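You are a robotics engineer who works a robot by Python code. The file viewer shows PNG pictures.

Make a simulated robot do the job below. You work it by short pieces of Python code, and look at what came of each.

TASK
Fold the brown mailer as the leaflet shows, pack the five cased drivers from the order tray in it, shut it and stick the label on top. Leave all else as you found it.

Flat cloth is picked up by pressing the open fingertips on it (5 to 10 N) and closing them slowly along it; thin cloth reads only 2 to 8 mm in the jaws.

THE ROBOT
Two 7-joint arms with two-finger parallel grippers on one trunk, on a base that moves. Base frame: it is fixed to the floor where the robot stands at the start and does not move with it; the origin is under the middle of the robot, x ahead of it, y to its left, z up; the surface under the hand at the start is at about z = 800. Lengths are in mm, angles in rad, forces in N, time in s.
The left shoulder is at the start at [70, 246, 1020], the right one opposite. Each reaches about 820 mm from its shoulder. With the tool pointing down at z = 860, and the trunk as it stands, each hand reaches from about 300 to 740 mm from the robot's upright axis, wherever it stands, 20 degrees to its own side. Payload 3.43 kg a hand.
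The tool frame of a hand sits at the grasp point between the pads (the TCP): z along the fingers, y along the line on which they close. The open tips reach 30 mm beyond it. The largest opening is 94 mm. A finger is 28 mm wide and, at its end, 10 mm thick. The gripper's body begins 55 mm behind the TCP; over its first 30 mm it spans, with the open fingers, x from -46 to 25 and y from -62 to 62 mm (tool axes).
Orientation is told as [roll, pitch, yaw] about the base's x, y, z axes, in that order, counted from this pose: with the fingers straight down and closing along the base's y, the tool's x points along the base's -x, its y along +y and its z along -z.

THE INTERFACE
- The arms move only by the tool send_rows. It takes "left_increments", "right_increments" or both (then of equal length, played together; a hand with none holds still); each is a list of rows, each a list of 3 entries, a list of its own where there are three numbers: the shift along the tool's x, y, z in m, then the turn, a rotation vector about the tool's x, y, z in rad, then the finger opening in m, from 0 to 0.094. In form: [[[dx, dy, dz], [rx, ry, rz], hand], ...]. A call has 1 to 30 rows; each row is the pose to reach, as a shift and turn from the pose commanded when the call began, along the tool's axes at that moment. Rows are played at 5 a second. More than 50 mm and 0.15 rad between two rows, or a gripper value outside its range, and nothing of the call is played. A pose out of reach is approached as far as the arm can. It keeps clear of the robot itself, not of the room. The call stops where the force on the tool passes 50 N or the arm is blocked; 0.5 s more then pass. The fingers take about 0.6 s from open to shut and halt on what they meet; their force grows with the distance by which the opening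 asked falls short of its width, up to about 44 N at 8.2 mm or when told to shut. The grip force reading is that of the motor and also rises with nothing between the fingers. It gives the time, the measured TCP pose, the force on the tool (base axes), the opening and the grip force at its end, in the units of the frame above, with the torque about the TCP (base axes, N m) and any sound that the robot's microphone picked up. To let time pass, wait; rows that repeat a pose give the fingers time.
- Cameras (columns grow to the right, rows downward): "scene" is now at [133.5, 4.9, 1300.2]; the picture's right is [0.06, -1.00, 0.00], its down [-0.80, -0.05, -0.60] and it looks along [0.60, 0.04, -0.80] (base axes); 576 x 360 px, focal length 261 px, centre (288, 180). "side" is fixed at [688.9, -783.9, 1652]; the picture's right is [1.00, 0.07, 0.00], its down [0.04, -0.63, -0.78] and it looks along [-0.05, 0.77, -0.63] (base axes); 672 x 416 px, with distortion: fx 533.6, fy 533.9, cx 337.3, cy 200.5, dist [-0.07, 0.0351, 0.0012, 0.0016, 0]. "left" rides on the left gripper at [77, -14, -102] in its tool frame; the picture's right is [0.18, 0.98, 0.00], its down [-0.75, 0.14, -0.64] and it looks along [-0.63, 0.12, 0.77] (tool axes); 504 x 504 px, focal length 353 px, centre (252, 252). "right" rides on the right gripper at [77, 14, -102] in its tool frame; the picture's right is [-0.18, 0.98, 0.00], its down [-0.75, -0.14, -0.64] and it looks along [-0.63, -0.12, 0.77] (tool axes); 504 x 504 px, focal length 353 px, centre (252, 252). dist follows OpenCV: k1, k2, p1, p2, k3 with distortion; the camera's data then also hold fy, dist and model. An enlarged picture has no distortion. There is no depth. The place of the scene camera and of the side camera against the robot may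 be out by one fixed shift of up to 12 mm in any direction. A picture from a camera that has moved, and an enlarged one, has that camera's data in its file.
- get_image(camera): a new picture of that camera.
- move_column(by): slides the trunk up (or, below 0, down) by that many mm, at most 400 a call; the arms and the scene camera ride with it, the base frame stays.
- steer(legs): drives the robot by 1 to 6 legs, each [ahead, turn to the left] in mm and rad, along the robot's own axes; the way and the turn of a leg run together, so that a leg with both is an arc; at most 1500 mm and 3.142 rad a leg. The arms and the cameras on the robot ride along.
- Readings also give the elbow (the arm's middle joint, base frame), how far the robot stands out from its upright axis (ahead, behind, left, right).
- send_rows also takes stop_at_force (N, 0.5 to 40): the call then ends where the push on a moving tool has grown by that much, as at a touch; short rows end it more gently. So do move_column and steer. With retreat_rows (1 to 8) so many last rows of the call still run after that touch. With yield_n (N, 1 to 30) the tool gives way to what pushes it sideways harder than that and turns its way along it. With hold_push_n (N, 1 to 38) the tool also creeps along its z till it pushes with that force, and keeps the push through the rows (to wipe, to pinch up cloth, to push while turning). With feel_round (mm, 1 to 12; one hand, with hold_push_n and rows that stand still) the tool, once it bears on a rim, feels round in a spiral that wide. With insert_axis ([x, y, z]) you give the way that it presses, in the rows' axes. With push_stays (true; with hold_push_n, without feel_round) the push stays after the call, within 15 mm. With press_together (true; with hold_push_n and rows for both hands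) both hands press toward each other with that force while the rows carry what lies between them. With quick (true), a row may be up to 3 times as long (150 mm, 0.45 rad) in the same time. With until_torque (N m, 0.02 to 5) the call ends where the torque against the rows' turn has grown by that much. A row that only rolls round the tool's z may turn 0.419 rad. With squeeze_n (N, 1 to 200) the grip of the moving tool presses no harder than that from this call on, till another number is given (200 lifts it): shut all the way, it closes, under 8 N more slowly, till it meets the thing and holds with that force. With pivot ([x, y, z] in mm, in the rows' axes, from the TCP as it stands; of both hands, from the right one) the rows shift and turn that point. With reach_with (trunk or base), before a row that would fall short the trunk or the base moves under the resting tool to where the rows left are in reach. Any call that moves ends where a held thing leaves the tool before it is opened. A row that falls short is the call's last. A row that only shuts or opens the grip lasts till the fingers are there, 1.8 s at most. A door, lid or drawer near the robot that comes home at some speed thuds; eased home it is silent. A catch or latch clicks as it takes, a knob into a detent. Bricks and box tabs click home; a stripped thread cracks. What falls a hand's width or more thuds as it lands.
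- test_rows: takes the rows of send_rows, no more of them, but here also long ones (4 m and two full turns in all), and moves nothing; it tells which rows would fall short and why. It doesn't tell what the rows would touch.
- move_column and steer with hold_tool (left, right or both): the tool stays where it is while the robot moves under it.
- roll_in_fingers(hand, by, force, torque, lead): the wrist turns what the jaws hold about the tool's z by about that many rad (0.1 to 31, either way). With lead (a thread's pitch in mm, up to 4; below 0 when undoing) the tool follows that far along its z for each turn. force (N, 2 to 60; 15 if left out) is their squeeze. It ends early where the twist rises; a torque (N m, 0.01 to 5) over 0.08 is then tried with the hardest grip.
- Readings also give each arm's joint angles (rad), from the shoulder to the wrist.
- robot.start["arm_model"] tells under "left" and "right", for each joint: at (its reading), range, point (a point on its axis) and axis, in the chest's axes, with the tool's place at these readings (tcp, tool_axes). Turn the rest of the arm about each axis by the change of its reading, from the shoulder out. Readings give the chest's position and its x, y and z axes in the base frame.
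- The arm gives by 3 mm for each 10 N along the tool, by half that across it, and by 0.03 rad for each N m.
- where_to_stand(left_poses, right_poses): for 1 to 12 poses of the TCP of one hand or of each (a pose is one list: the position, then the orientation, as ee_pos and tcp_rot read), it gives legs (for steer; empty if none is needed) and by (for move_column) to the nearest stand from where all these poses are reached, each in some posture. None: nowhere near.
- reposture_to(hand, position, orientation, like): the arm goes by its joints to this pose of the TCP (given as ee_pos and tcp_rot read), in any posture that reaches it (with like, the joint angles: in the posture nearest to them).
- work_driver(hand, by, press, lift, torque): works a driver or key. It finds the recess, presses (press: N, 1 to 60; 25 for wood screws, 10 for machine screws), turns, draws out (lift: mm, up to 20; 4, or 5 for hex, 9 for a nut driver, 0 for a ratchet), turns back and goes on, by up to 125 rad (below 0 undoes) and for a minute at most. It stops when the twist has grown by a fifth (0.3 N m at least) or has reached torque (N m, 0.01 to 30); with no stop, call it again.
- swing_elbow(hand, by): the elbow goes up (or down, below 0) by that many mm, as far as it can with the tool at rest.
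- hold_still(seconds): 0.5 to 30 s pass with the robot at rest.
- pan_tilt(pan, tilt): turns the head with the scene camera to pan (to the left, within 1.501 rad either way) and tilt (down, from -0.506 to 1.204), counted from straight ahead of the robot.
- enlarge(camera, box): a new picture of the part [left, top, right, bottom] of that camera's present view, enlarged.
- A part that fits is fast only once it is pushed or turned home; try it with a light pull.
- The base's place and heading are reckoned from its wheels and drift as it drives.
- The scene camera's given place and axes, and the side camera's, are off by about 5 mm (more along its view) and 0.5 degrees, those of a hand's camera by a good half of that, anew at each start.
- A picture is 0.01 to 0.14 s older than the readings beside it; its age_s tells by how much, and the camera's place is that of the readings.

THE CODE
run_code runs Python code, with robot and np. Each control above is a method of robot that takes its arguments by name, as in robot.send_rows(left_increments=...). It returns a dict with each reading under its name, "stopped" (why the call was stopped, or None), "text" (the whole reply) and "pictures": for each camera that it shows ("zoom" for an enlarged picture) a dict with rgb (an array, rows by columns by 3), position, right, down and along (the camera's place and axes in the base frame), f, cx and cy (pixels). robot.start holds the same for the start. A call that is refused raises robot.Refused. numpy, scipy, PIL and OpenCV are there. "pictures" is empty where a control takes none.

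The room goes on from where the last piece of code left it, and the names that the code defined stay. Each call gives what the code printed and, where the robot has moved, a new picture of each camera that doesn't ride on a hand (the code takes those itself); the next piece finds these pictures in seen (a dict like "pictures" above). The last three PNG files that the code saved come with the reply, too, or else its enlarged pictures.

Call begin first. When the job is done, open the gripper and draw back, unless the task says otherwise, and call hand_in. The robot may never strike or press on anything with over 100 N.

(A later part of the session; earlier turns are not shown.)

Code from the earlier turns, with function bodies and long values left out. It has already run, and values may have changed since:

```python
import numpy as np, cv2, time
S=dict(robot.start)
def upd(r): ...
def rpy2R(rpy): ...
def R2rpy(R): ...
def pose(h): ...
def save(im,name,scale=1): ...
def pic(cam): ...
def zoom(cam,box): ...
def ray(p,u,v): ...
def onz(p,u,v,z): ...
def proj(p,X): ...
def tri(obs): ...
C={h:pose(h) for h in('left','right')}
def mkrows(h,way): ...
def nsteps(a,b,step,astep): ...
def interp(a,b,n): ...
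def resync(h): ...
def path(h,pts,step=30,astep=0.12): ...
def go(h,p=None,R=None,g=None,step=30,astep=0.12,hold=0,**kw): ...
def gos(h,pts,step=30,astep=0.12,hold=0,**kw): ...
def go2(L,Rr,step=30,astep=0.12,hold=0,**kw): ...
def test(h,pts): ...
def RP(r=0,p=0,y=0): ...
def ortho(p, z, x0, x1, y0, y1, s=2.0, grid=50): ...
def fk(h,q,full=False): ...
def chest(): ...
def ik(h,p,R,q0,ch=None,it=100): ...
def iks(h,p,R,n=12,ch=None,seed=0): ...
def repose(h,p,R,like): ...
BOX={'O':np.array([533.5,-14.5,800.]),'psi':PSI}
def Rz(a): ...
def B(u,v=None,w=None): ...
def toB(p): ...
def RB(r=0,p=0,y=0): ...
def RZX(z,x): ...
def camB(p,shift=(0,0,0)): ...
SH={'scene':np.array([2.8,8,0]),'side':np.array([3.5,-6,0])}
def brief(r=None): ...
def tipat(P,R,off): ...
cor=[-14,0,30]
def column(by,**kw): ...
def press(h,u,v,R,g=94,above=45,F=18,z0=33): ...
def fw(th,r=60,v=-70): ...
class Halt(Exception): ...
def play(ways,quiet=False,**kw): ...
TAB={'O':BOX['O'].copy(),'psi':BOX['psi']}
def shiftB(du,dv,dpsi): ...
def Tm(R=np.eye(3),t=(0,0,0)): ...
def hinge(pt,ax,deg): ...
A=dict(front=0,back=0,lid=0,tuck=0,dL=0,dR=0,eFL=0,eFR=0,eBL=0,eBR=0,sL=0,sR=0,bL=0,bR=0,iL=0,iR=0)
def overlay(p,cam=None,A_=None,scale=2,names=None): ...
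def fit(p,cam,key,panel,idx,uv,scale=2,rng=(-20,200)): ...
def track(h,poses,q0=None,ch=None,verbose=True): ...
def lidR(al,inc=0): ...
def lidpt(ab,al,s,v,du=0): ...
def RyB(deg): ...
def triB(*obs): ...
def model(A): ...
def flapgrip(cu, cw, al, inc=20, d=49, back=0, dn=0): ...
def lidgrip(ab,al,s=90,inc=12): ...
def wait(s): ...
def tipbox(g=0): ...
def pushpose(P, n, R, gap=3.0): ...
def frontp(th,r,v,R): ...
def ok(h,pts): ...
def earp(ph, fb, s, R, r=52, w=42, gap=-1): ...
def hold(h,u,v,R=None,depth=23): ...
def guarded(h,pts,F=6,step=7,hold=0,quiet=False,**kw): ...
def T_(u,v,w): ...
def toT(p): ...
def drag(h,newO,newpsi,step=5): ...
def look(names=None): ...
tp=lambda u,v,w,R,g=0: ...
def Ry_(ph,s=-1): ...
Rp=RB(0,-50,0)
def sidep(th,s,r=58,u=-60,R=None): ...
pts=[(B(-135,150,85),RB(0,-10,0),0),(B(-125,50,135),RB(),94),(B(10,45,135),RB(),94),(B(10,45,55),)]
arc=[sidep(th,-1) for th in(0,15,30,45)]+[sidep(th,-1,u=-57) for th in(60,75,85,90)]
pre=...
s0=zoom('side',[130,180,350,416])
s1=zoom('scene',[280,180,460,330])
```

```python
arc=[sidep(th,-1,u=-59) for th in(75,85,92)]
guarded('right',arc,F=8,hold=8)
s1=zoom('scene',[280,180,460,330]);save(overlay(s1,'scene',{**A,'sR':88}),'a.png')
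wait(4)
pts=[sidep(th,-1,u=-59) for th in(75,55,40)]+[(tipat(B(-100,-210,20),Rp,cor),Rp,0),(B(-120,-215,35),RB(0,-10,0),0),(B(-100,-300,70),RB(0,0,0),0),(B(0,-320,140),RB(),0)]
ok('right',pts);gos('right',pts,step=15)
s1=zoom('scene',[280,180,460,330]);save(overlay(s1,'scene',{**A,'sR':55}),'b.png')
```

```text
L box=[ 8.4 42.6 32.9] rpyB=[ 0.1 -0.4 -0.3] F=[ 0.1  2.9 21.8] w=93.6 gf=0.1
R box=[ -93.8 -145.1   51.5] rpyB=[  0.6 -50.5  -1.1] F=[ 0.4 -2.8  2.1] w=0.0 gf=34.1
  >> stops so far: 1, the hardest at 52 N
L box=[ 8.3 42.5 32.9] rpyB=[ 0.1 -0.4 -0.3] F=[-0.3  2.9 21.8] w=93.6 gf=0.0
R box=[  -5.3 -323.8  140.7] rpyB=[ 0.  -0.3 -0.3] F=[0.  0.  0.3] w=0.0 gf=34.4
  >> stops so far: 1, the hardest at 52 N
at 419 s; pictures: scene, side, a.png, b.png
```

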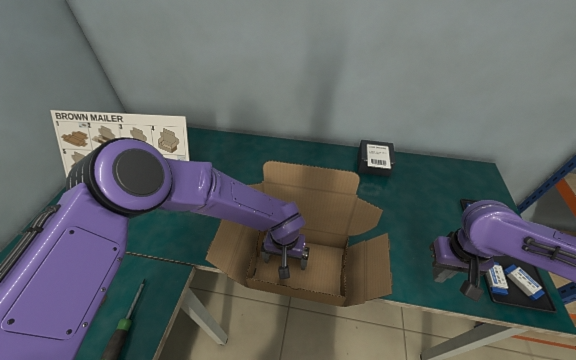

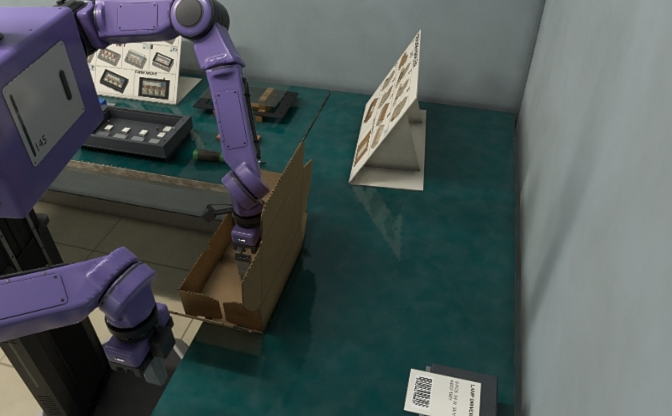

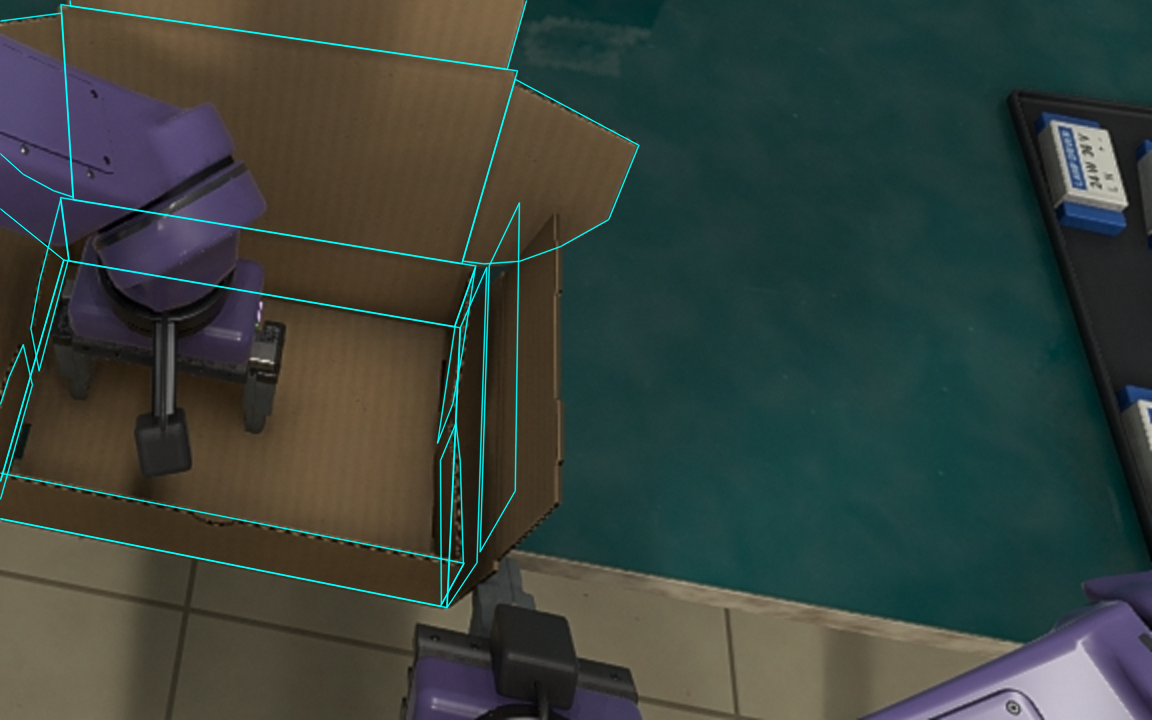

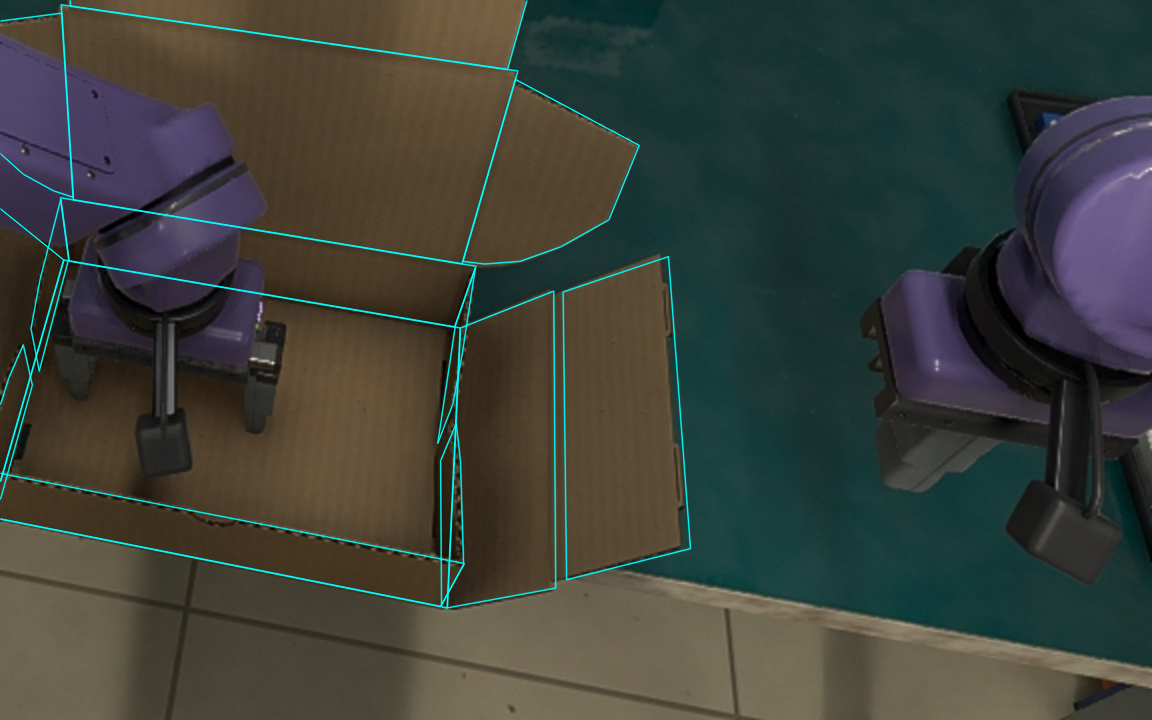

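```python
A['sR']=57
go('left',B(10,45,55),step=8,quiet=True)
pts=[(B(0,40,140),),(B(-45,30,145),RB(0,0,-45),34),(B(-83,25,140),RB(0,0,-90),34)]
ok('left',pts+[(B(-83,25,68),)])
gos('left',pts,quiet=True)
guarded('left',[(B(-83,25,68),)],F=5,step=12,quiet=True)
go('left',g=0,hold=4)
go('left',B(-83,25,70),step=2,quiet=True)
drag('left',T_(10,-10,0),TAB['psi'],step=7)
go('left',B(-83,25,68),step=2,quiet=True)
go('left',g=34,hold=3,quiet=True)
go('left',B(-83,25,150),step=15,quiet=True)
go('left',B(-110,130,200),RB(0,0,-45),94,quiet=True)
s0,s1=look()
```

```text
left hand would fall short: row 3, 4 (row 3: joint 7 at its end (1 is at the shoulder); short by 36.0 mm and 0.733 rad; another posture of the arm reaches the last pose; with reach_with the robot looks for a place from which the rows are in reach)
Traceback (most recent call last):
  File "code58", line 5, in <module>
    ok('left',pts+[(B(-83,25,68),)])
    ~~^^^^^^^^^^^^^^^^^^^^^^^^^^^^^^
  File "code35", line 8, in ok
    if 'every row is in reach' not in r['text']: print(r['text']); raise Halt()
                                                                   ^^^^^^^^^^^^
Halt
at 420 s; pictures: scene, side
```

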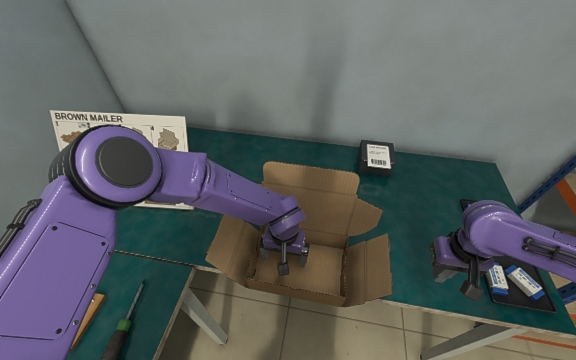

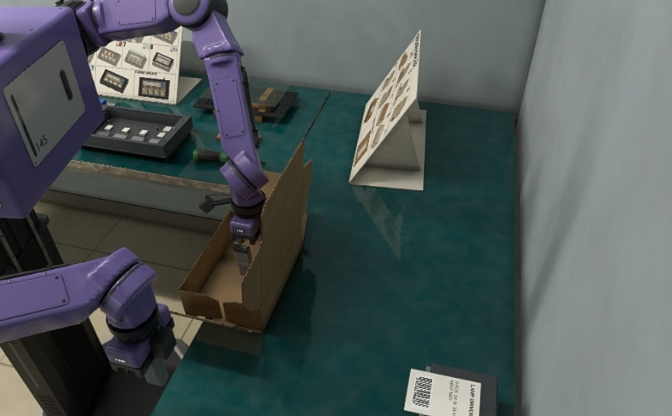

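```python
print(S['left_joint angles'],S['right_joint angles'])
pts=[(B(0,45,200),),(np.array([430,290,1090.]),RB())]
ok('left',pts);gos('left',pts)
print(S['left_joint angles'])
for o in iks('left',C['left'][0],RB(),20): print(np.round(o[0],2).tolist(),round(o[1],2),o[2][3])
```

```text
[1.857, -0.042, 0.639, 1.539, 1.854, 0.806, -2.342] [1.97, 1.471, 0.82, 2.192, -1.321, -1.496, 1.365]
L box=[-75.  305.2 291. ] rpyB=[ 0.3 -1.1  0.9] F=[-0.6  0.6  0. ] w=93.7 gf=0.1
R box=[  -3.5 -324.2  138.5] rpyB=[ 0.1 -0.3 -0.2] F=[-0.2 -0.7  0.5] w=0.0 gf=33.9
  >> stops so far: 1, the hardest at 52 N
[2.651, 1.045, 0.497, 2.115, 1.487, 1.524, -3.012]
[2.1, 1.25, 1.13, 2.09, -0.8, -1.87, 1.21] 0.42 [ 177.5  511.2 1284.1]
[-0.87, 1.93, -2.2, 2.09, -0.8, -1.79, 1.17] 0.28 [ 175.7  508.2 1301.8]
[2.86, 0.19, -0.05, 2.09, -0.0, -0.89, 0.11] 0.11 [ 177.2  300.4 1500.8]
[2.86, 0.28, -0.01, 2.09, 2.51, 0.93, 2.89] 0.1 [ 174.7  326.6 1495. ]
at 425 s; pictures: scene, side
```

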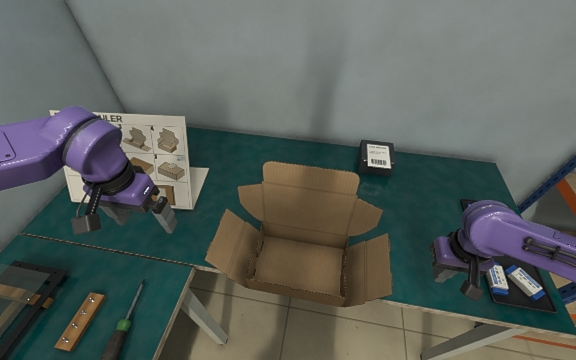

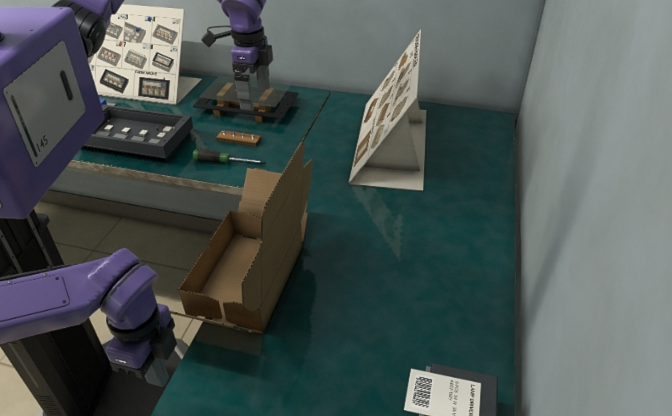

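```python
repose('left',[430,290,1110],RB(),[2.1,1.25,1.13,2.09,-0.8,-1.87,1.21])
pts=[(B(-60,90,220),RB(0,0,-45),34),(B(-83,25,140),RB(0,0,-90),34)]
ok('left',pts+[(B(-83,25,68),)])
gos('left',pts,quiet=True)
guarded('left',[(B(-83,25,68),)],F=5,step=12,quiet=True)
go('left',g=0,hold=4)
go('left',B(-83,25,70),step=2,quiet=True)
drag('left',T_(10,-10,0),TAB['psi'],step=7)
go('left',B(-83,25,68),step=2,quiet=True)
go('left',g=34,hold=3,quiet=True)
go('left',B(-83,25,150),step=15,quiet=True)
go('left',B(-140,230,220),RB(0,0,-45),94,quiet=True)
s0,s1=look();print(S['left_joint angles'])
```

```text
L box=[-72.8 305.7 311.3] rpyB=[0. 0. 0.] F=[-0.3  0.  -0.4] w=93.7 gf=0.1
R box=[  -3.7 -324.   139. ] rpyB=[-0.1 -0.5 -0.3] F=[-0.2 -0.4  0.3] w=0.0 gf=34.0
  >> stops so far: 1, the hardest at 52 N
[2.21, 1.225, 1.066, 2.08, -0.733, -1.899, 1.222]
L box=[-82.4  25.1  65.4] rpyB=[ -0.1   0.2 -89.9] F=[ 1.6 -0.6  0.7] w=7.1 gf=43.7
R box=[  -3.7 -324.3  138.9] rpyB=[-0.  -0.5 -0.3] F=[-0.6 -0.8 -0.1] w=0.0 gf=33.8
  >> stops so far: 1, the hardest at 52 N
L box=[-83.8  27.9  68.5] rpyB=[  0.1   0.1 -90.2] F=[-0.7  0.1  0.2] w=7.1 gf=43.7
R box=[-100.6 -340.8  139. ] rpyB=[-0.  -0.5 -0.6] F=[0.7 0.6 0.5] w=0.0 gf=34.1
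  >> stops so far: 1, the hardest at 52 N
[1.845, 1.044, 1.18, 2.046, -1.021, -1.642, 0.492]
at 448 s; pictures: scene, side, a.png, b.png
```

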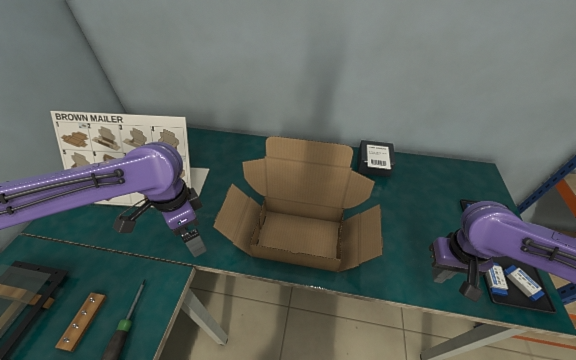

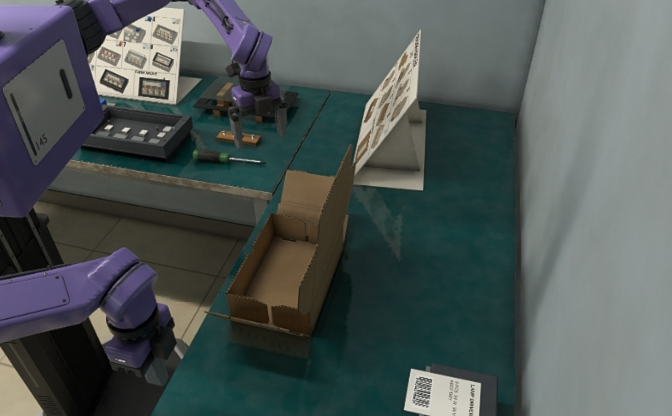

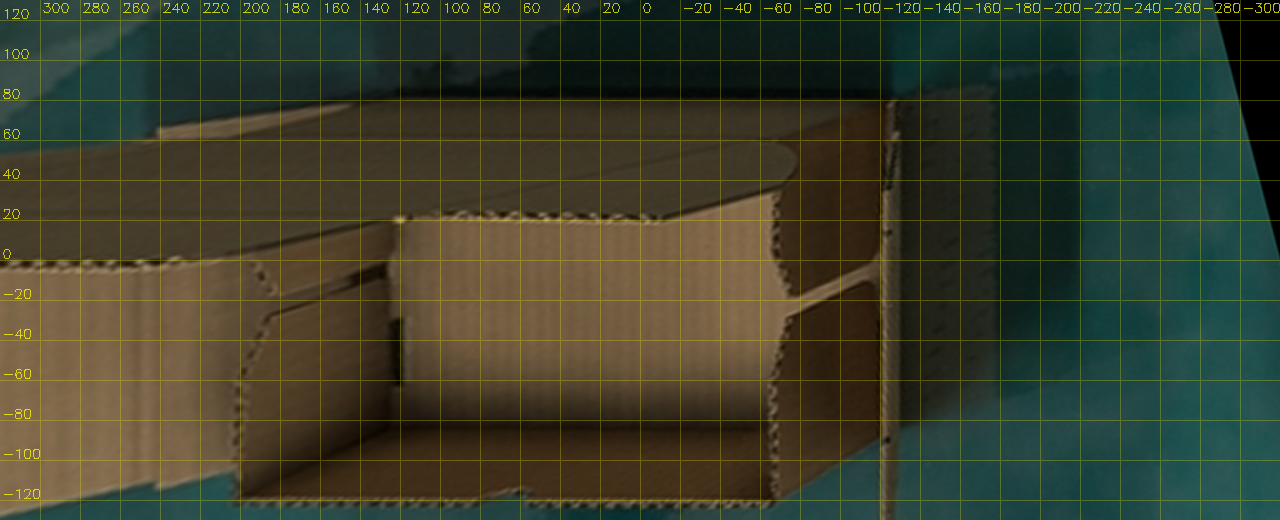

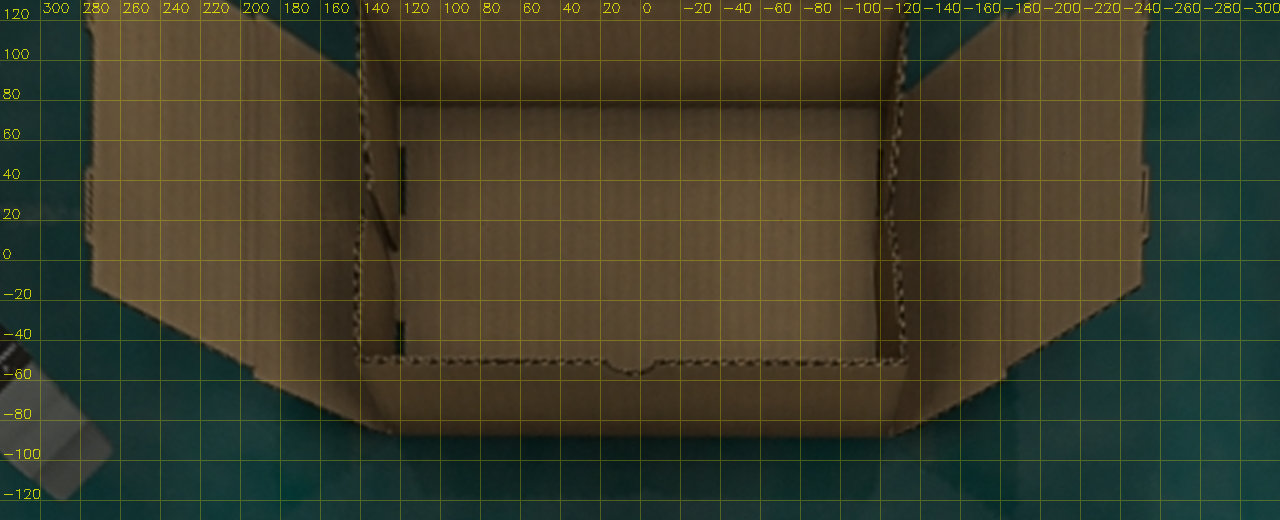

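```python
shiftB(0,-0.7,-0.2)
for k in SH: SH[k]=SH[k]+Rz(BOX['psi'])@np.array([2.6,0,0])
def rollpose(s,th,be,r=58,outer=None,g=72,u=0):
    a=np.radians(90-th); b=np.radians(be)
    top=np.array([127.5+76*np.sin(a),1.5+76*np.cos(a)])
    gb=b/2-a; ga=b-a
    hin=top+7*np.array([-np.sin(gb),np.cos(gb)])
    d=np.array([-np.sin(ga),np.cos(ga)]);n=np.array([np.cos(ga),np.sin(ga)])
    c=hin+r*d+n*7; vf=c[0]+np.cos(ga); wf=c[1]-4
    if ga<0: vf=max(vf,(hin+73*d)[0]+8); wf=c[1]
    pad=vf+5
    if outer is not None: g=outer-pad
    return B(u,s*(pad+g/2),wf+30),RB(),g
pts=[(B(-30,90,200),RB(),70),(B(5,62,150),RB(),70),(B(5,62,55),)]
ok('left',pts);gos('left',pts,quiet=True)
hold('left',5,62)
seq=[(55,0),(60,10),(70,22),(80,28),(90,35),(90,50),(90,65),(90,80),(90,90)]
arc=[rollpose(-1,*x) for x in seq]
for a in arc: print(toB(a[0]),a[2])
pre=[(arc[0][0]+Rz(BOX['psi'])@np.array([0,-20,0]),RB(),72)]
ok('right',pre+arc)
gos('right',pre,step=15,quiet=True)
guarded('right',arc[:6],F=8,hold=2)
s0=zoom('side',[170,180,390,400]);save(overlay(s0,'side',{**A,'sR':90,'bR':25,'iR':25}),'b.png')
s1=zoom('scene',[260,170,420,300]);save(overlay(s1,'scene',{**A,'sR':90,'bR':25,'iR':25}),'a.png')
```

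```text
L box=[ 4.4 61.6 33. ] rpyB=[-0.  -0.2  0. ] F=[-1.7  3.4 24.4] w=70.1 gf=0.0
R box=[-100.3 -340.8  140.7] rpyB=[-0.1 -0.5 -0.3] F=[-0.2 -0.7  0. ] w=0.0 gf=34.1
  >> stops so far: 1, the hardest at 52 N
[  -0. -266.  143.] 72
[   0.  -242.4  155.8] 72
[  -0.  -201.6  164. ] 72
[  -0.  -170.9  166.7] 72
[   0.  -139.7  161.7] 72
[  -0.  -126.3  152.5] 72
[  -0.  -115.6  140.3] 72
[   0.  -108.3  125.8] 72
[  -0.  -105.6  115.4] 72
L box=[ 4.4 61.6 33. ] rpyB=[-0.  -0.2  0. ] F=[-1.8  4.4 22.8] w=70.1 gf=0.0
R box=[  -2.1 -132.7  155.2] rpyB=[ 0.1 -0.3 -0.3] F=[-0.8 -3.3  0.8] w=72.0 gf=0.1
  >> stops so far: 1, the hardest at 52 N
at 464 s; pictures: scene, side, b.png, a.png
```

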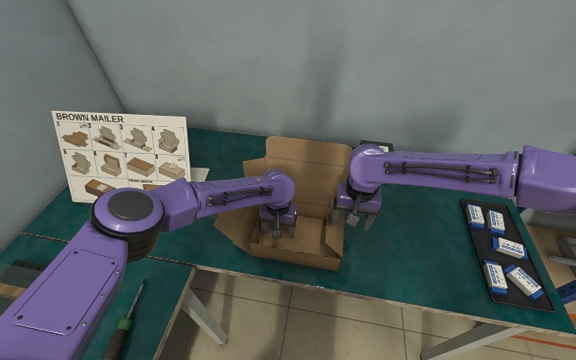

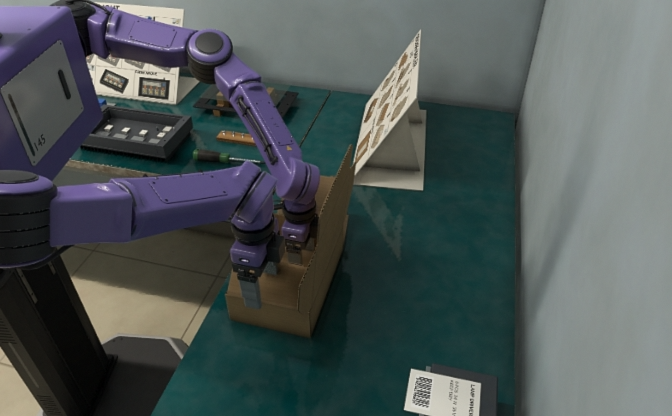

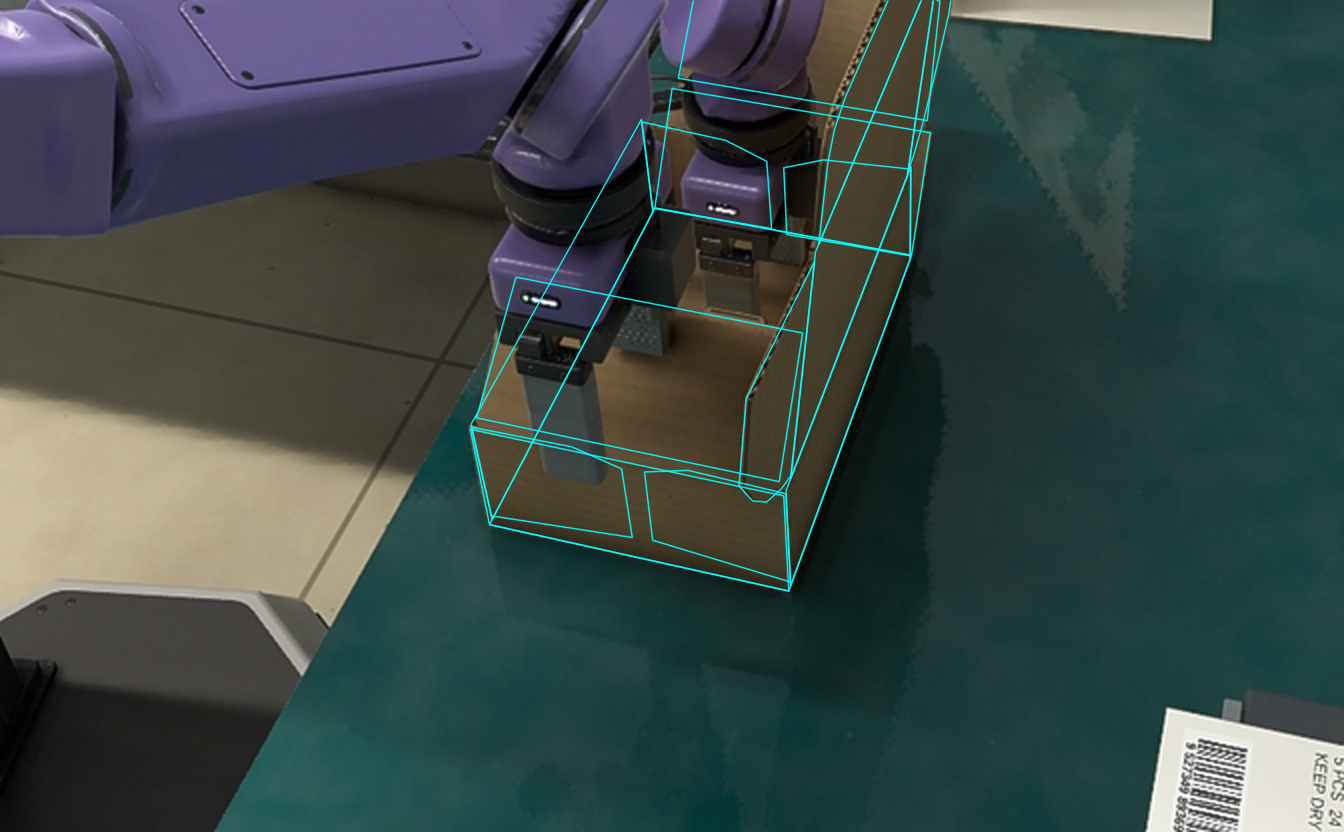

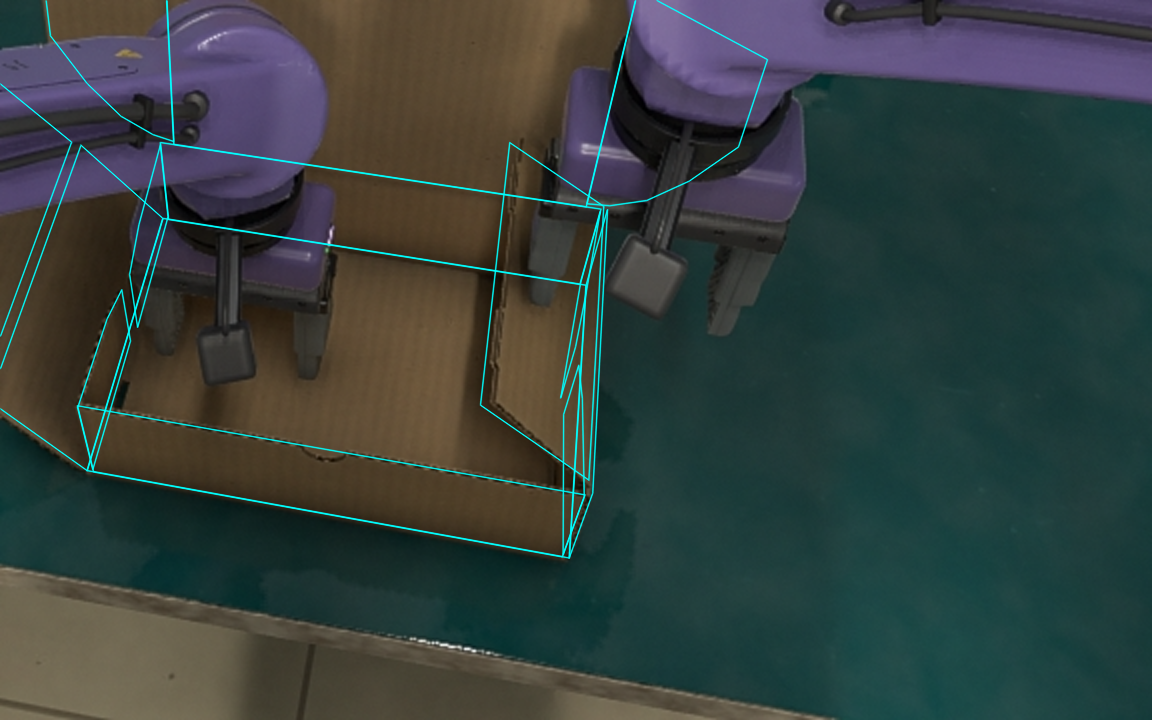

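```python
def rp(s,th,be,dv=0,**k):
    p,R,g=rollpose(s,th,be,**k); return p+Rz(BOX['psi'])@np.array([0,-s*dv,0]),R,g
guarded('right',[rp(-1,90,b,dv=4) for b in(65,80,90)],F=8,hold=2)
s0=zoom('side',[170,180,390,400]);save(overlay(s0,'side',{**A,'sR':90,'bR':45,'iR':45}),'b.png')
s1=zoom('scene',[260,170,420,300]);save(overlay(s1,'scene',{**A,'sR':90,'bR':45,'iR':45}),'a.png')
save(pic('right'),'c.png',2)
```

```text
L box=[ 4.5 61.5 33. ] rpyB=[-0.  -0.2  0. ] F=[-1.4  3.1 22.5] w=70.1 gf=0.0
R box=[  -3.5 -107.2  119.6] rpyB=[ 0.2 -0.4 -0.1] F=[-0.5 -1.8  1.5] w=72.1 gf=0.0
  >> stops so far: 1, the hardest at 52 N
at 467 s; pictures: scene, side, b.png, a.png, c.png
```

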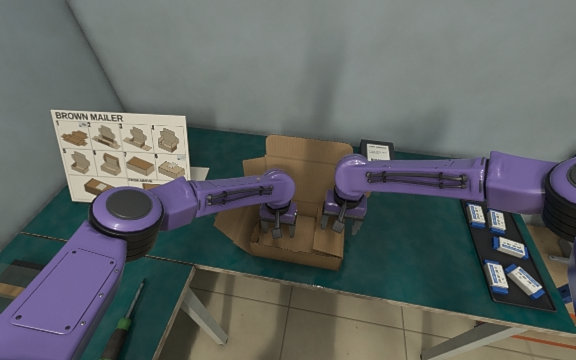

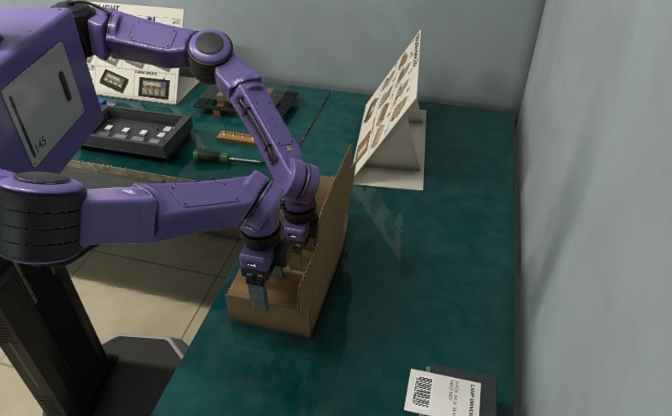

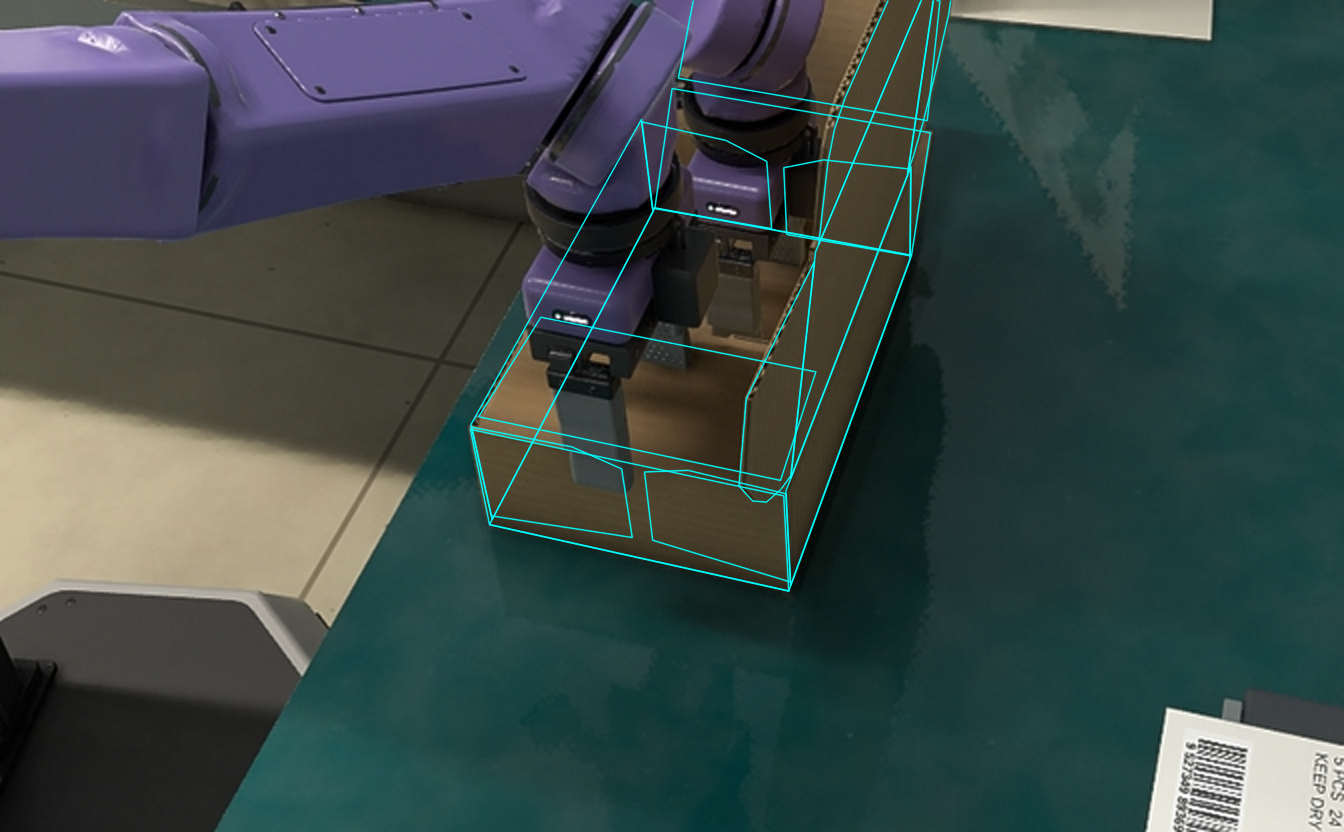

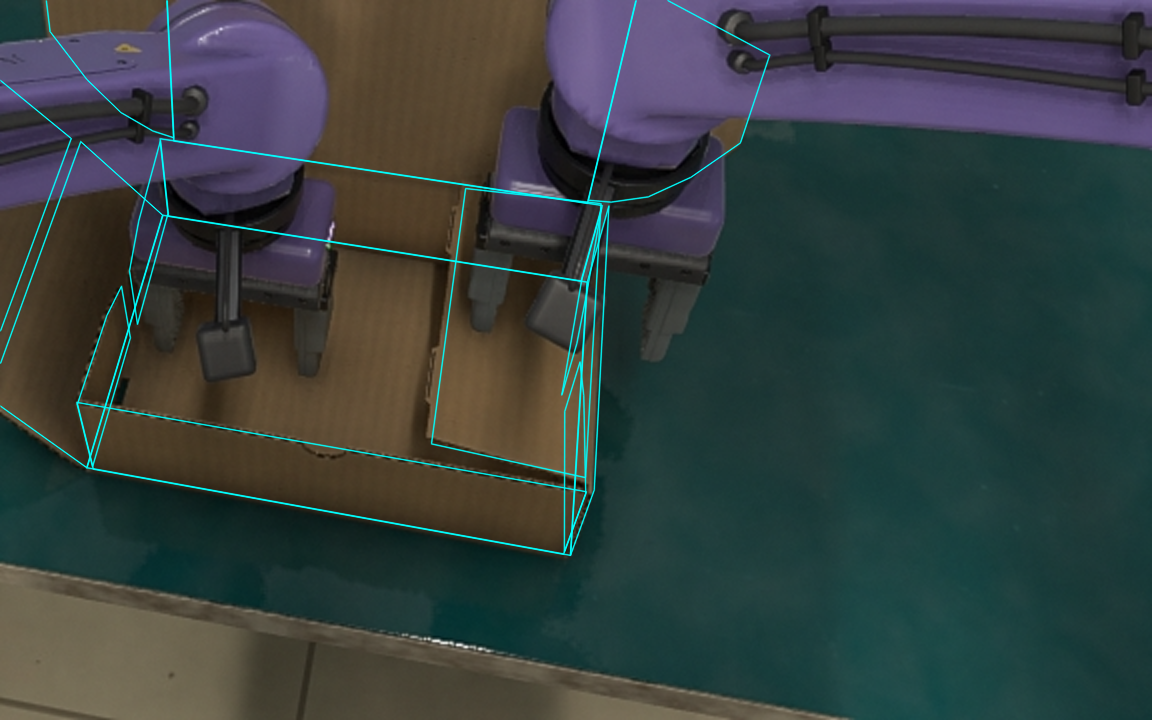

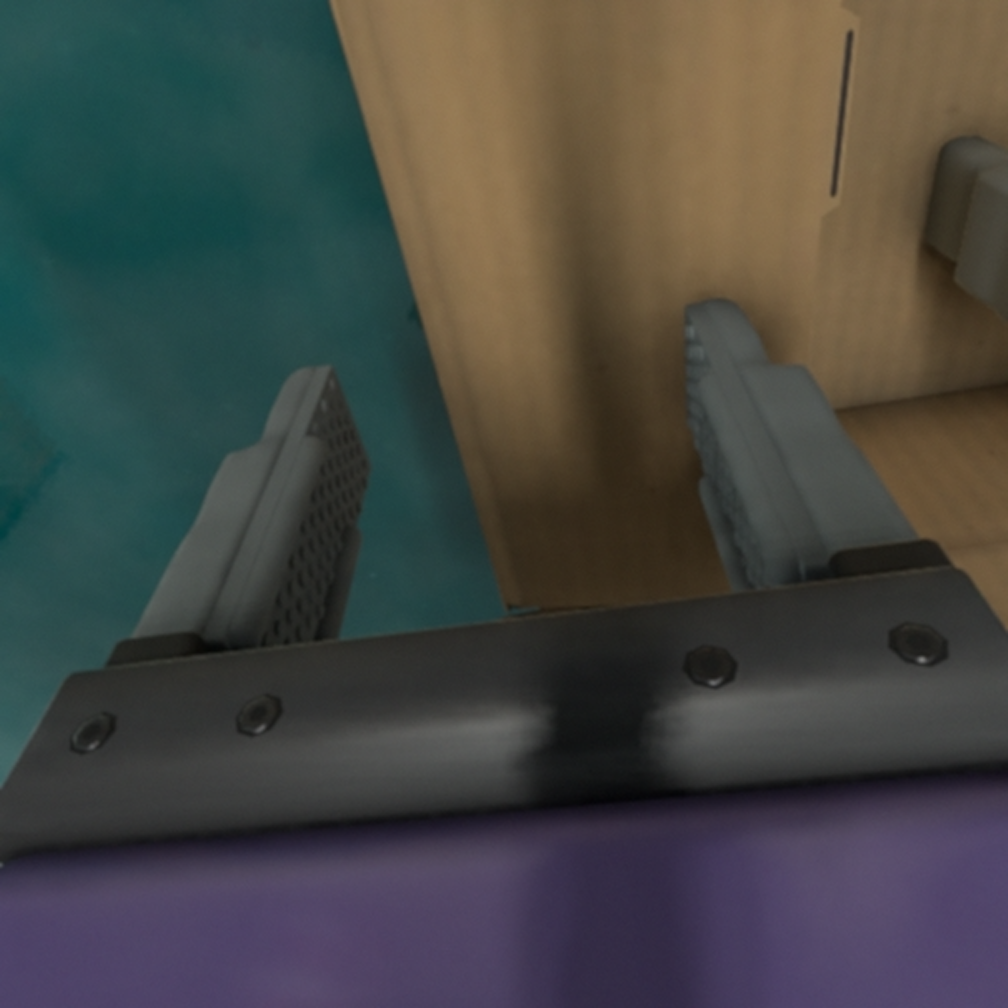

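```python
def rollrows(s,lst,dv=1.5,rep=2):
    w=[]
    for be,outer in lst:
        p,R,g=rp(s,90,be,dv=dv,outer=outer)
        w+=[(p,R,g)]*rep
    return w
lst=[(96,141),(102,140),(108,136),(114,134),(120,132.5),(126,132),(132,131.5),(138,131.5)]
w=rollrows(-1,lst)
prev=72
w2=[]
for p,R,g in w:
    if abs(g-prev)<3: g=prev
    prev=g;w2.append((p,R,g))
print([round(x[2],1) for x in w2])
r=play({'right':w2},stop_at_force=10)
s0=zoom('side',[170,180,390,400]);save(overlay(s0,'side',{**A,'sR':90,'bR':69,'iR':69}),'b.png')
s1=zoom('scene',[260,170,420,300]);save(overlay(s1,'scene',{**A,'sR':90,'bR':69,'iR':69}),'a.png')
save(pic('right'),'c.png',2)
```

```text
[72, 72, 72, 72, np.float64(66.8), np.float64(66.8), np.float64(63.6), np.float64(63.6), np.float64(60.3), np.float64(60.3), np.float64(60.3), np.float64(60.3), np.float64(53.9), np.float64(53.9), np.float64(50.3), np.float64(50.3)]
L box=[ 4.5 61.5 33. ] rpyB=[-0.  -0.2  0. ] F=[-1.9  2.4 22.2] w=70.1 gf=0.0
R box=[  -2.8 -108.6   70.5] rpyB=[ 0.2 -0.5 -0.4] F=[1.1 1.9 2.2] w=50.8 gf=0.4
  >> stops so far: 1, the hardest at 52 N
at 471 s; pictures: scene, side, b.png, a.png, c.png
```

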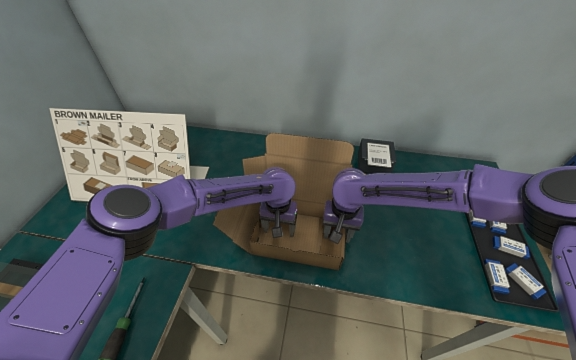

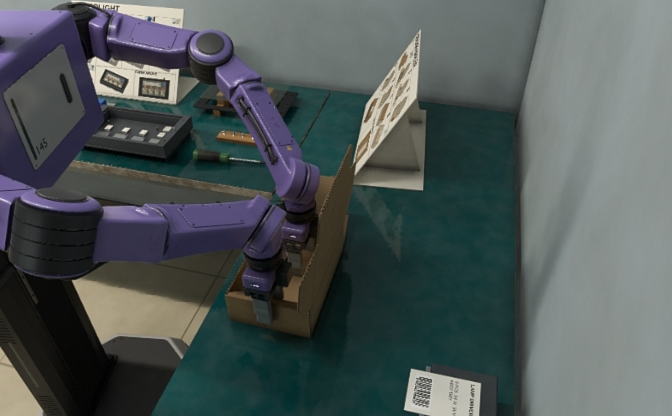

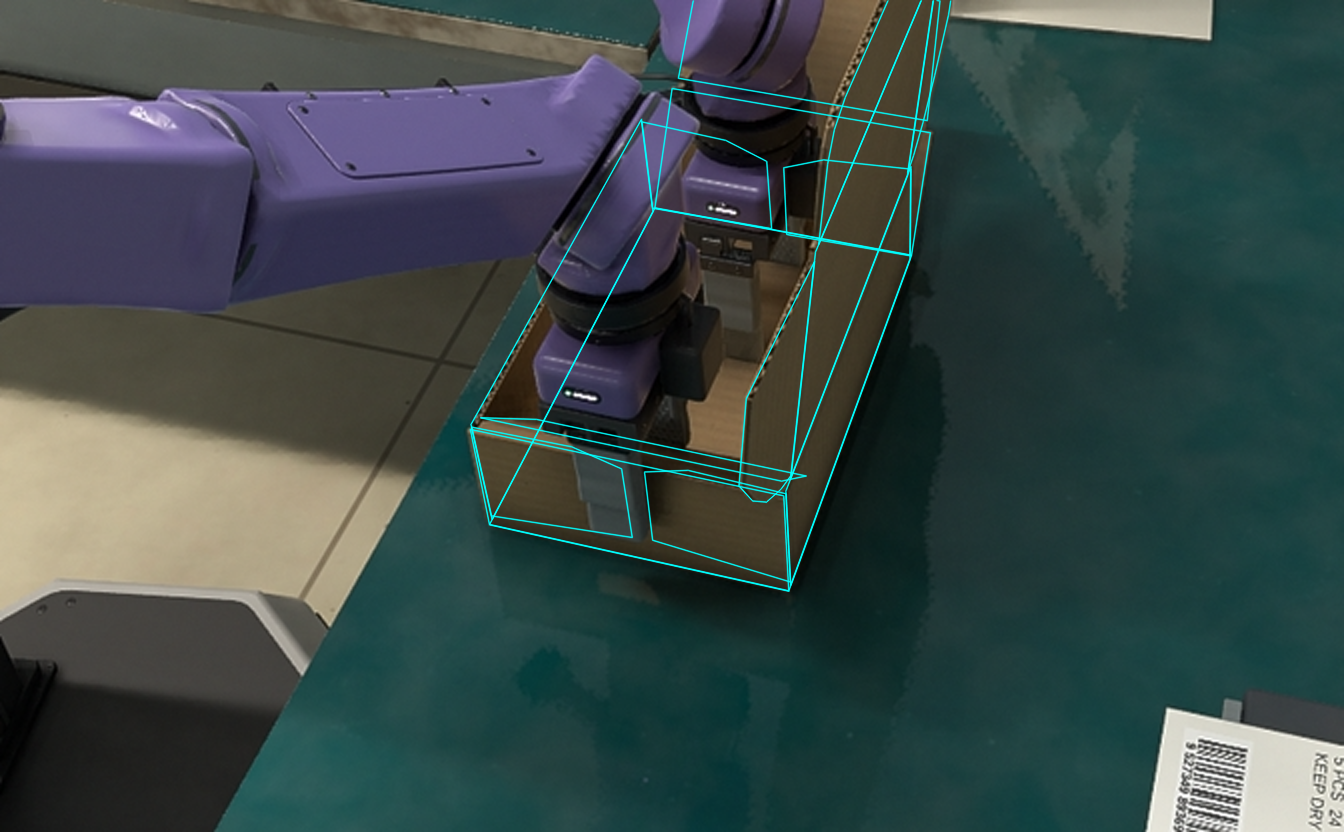

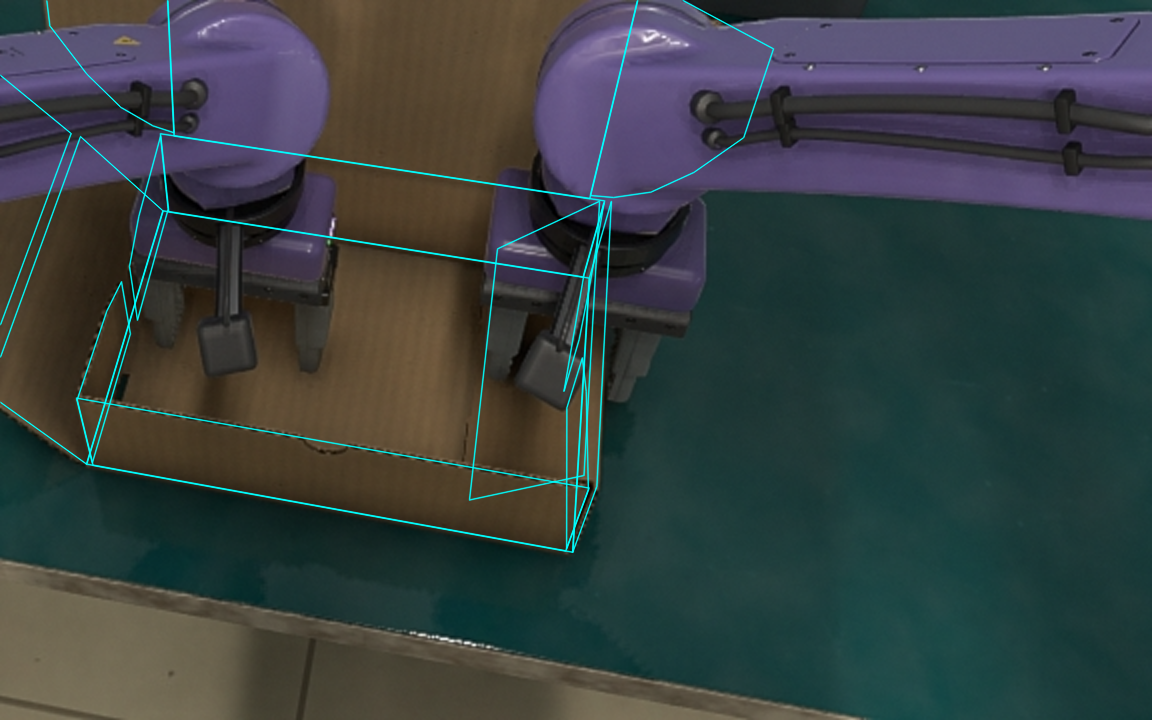

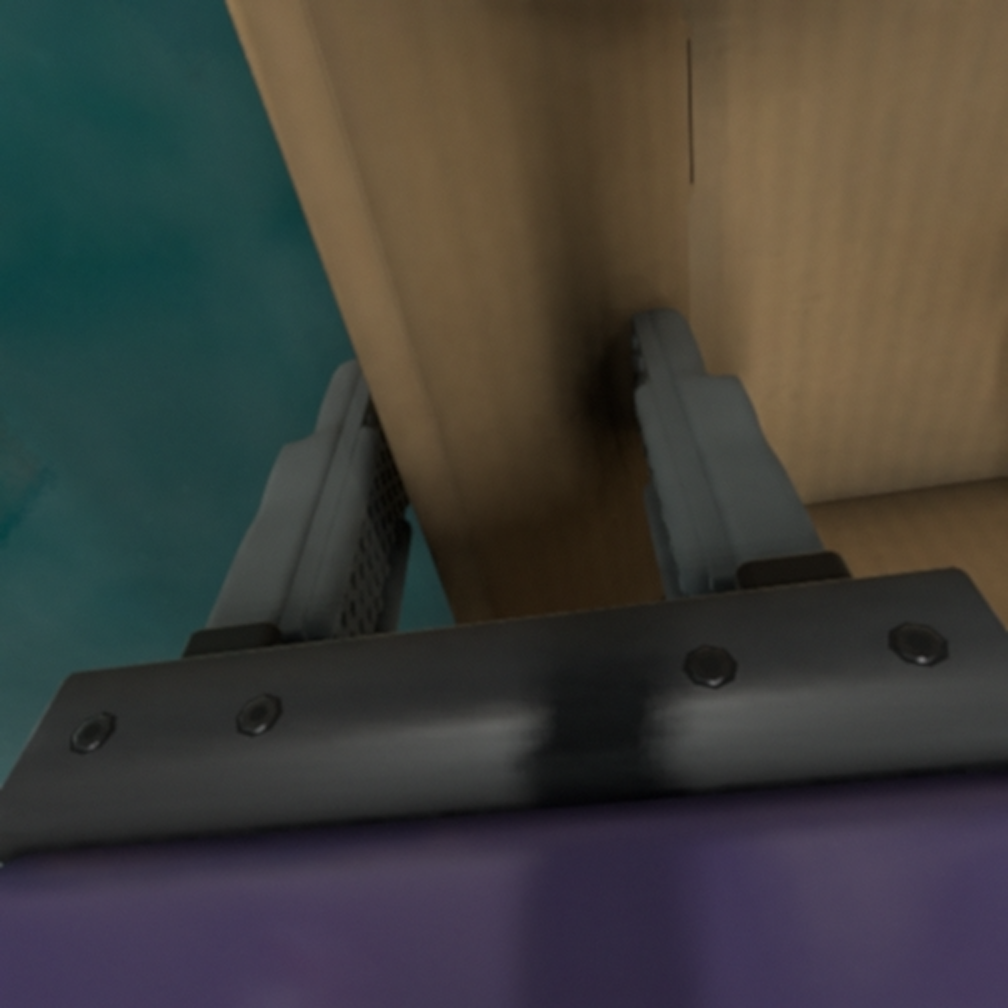

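```python
lst=[(b,131) for b in(144,149,154,159,164,169)]
r=play({'right':rollrows(-1,lst,dv=0)},stop_at_force=12)
save(pic('right'),'a.png',2)
if not r['stopped']:
    r=play({'right':rollrows(-1,[(173,131),(177,131),(181,131)],dv=0,rep=3)},stop_at_force=12)
    save(pic('right'),'b.png',2)
```

```text
L box=[ 5.9 62.1 32.4] rpyB=[ 0.   0.1 -0.2] F=[-0.6  0.8  2.6] w=70.1 gf=0.2
R box=[  -1.5 -117.2   55.8] rpyB=[ 1.2 -0.3 -0.3] F=[-1.4  1.3  3.2] w=26.4 gf=8.9
  >> stops so far: 1, the hardest at 52 N
  >> stopped in row 11 (right hand): the force on the tool changed by as much as was asked; the commanded pose now lies on the row's line, as far along as the tool got
at 473 s; pictures: scene, side, a.png
```

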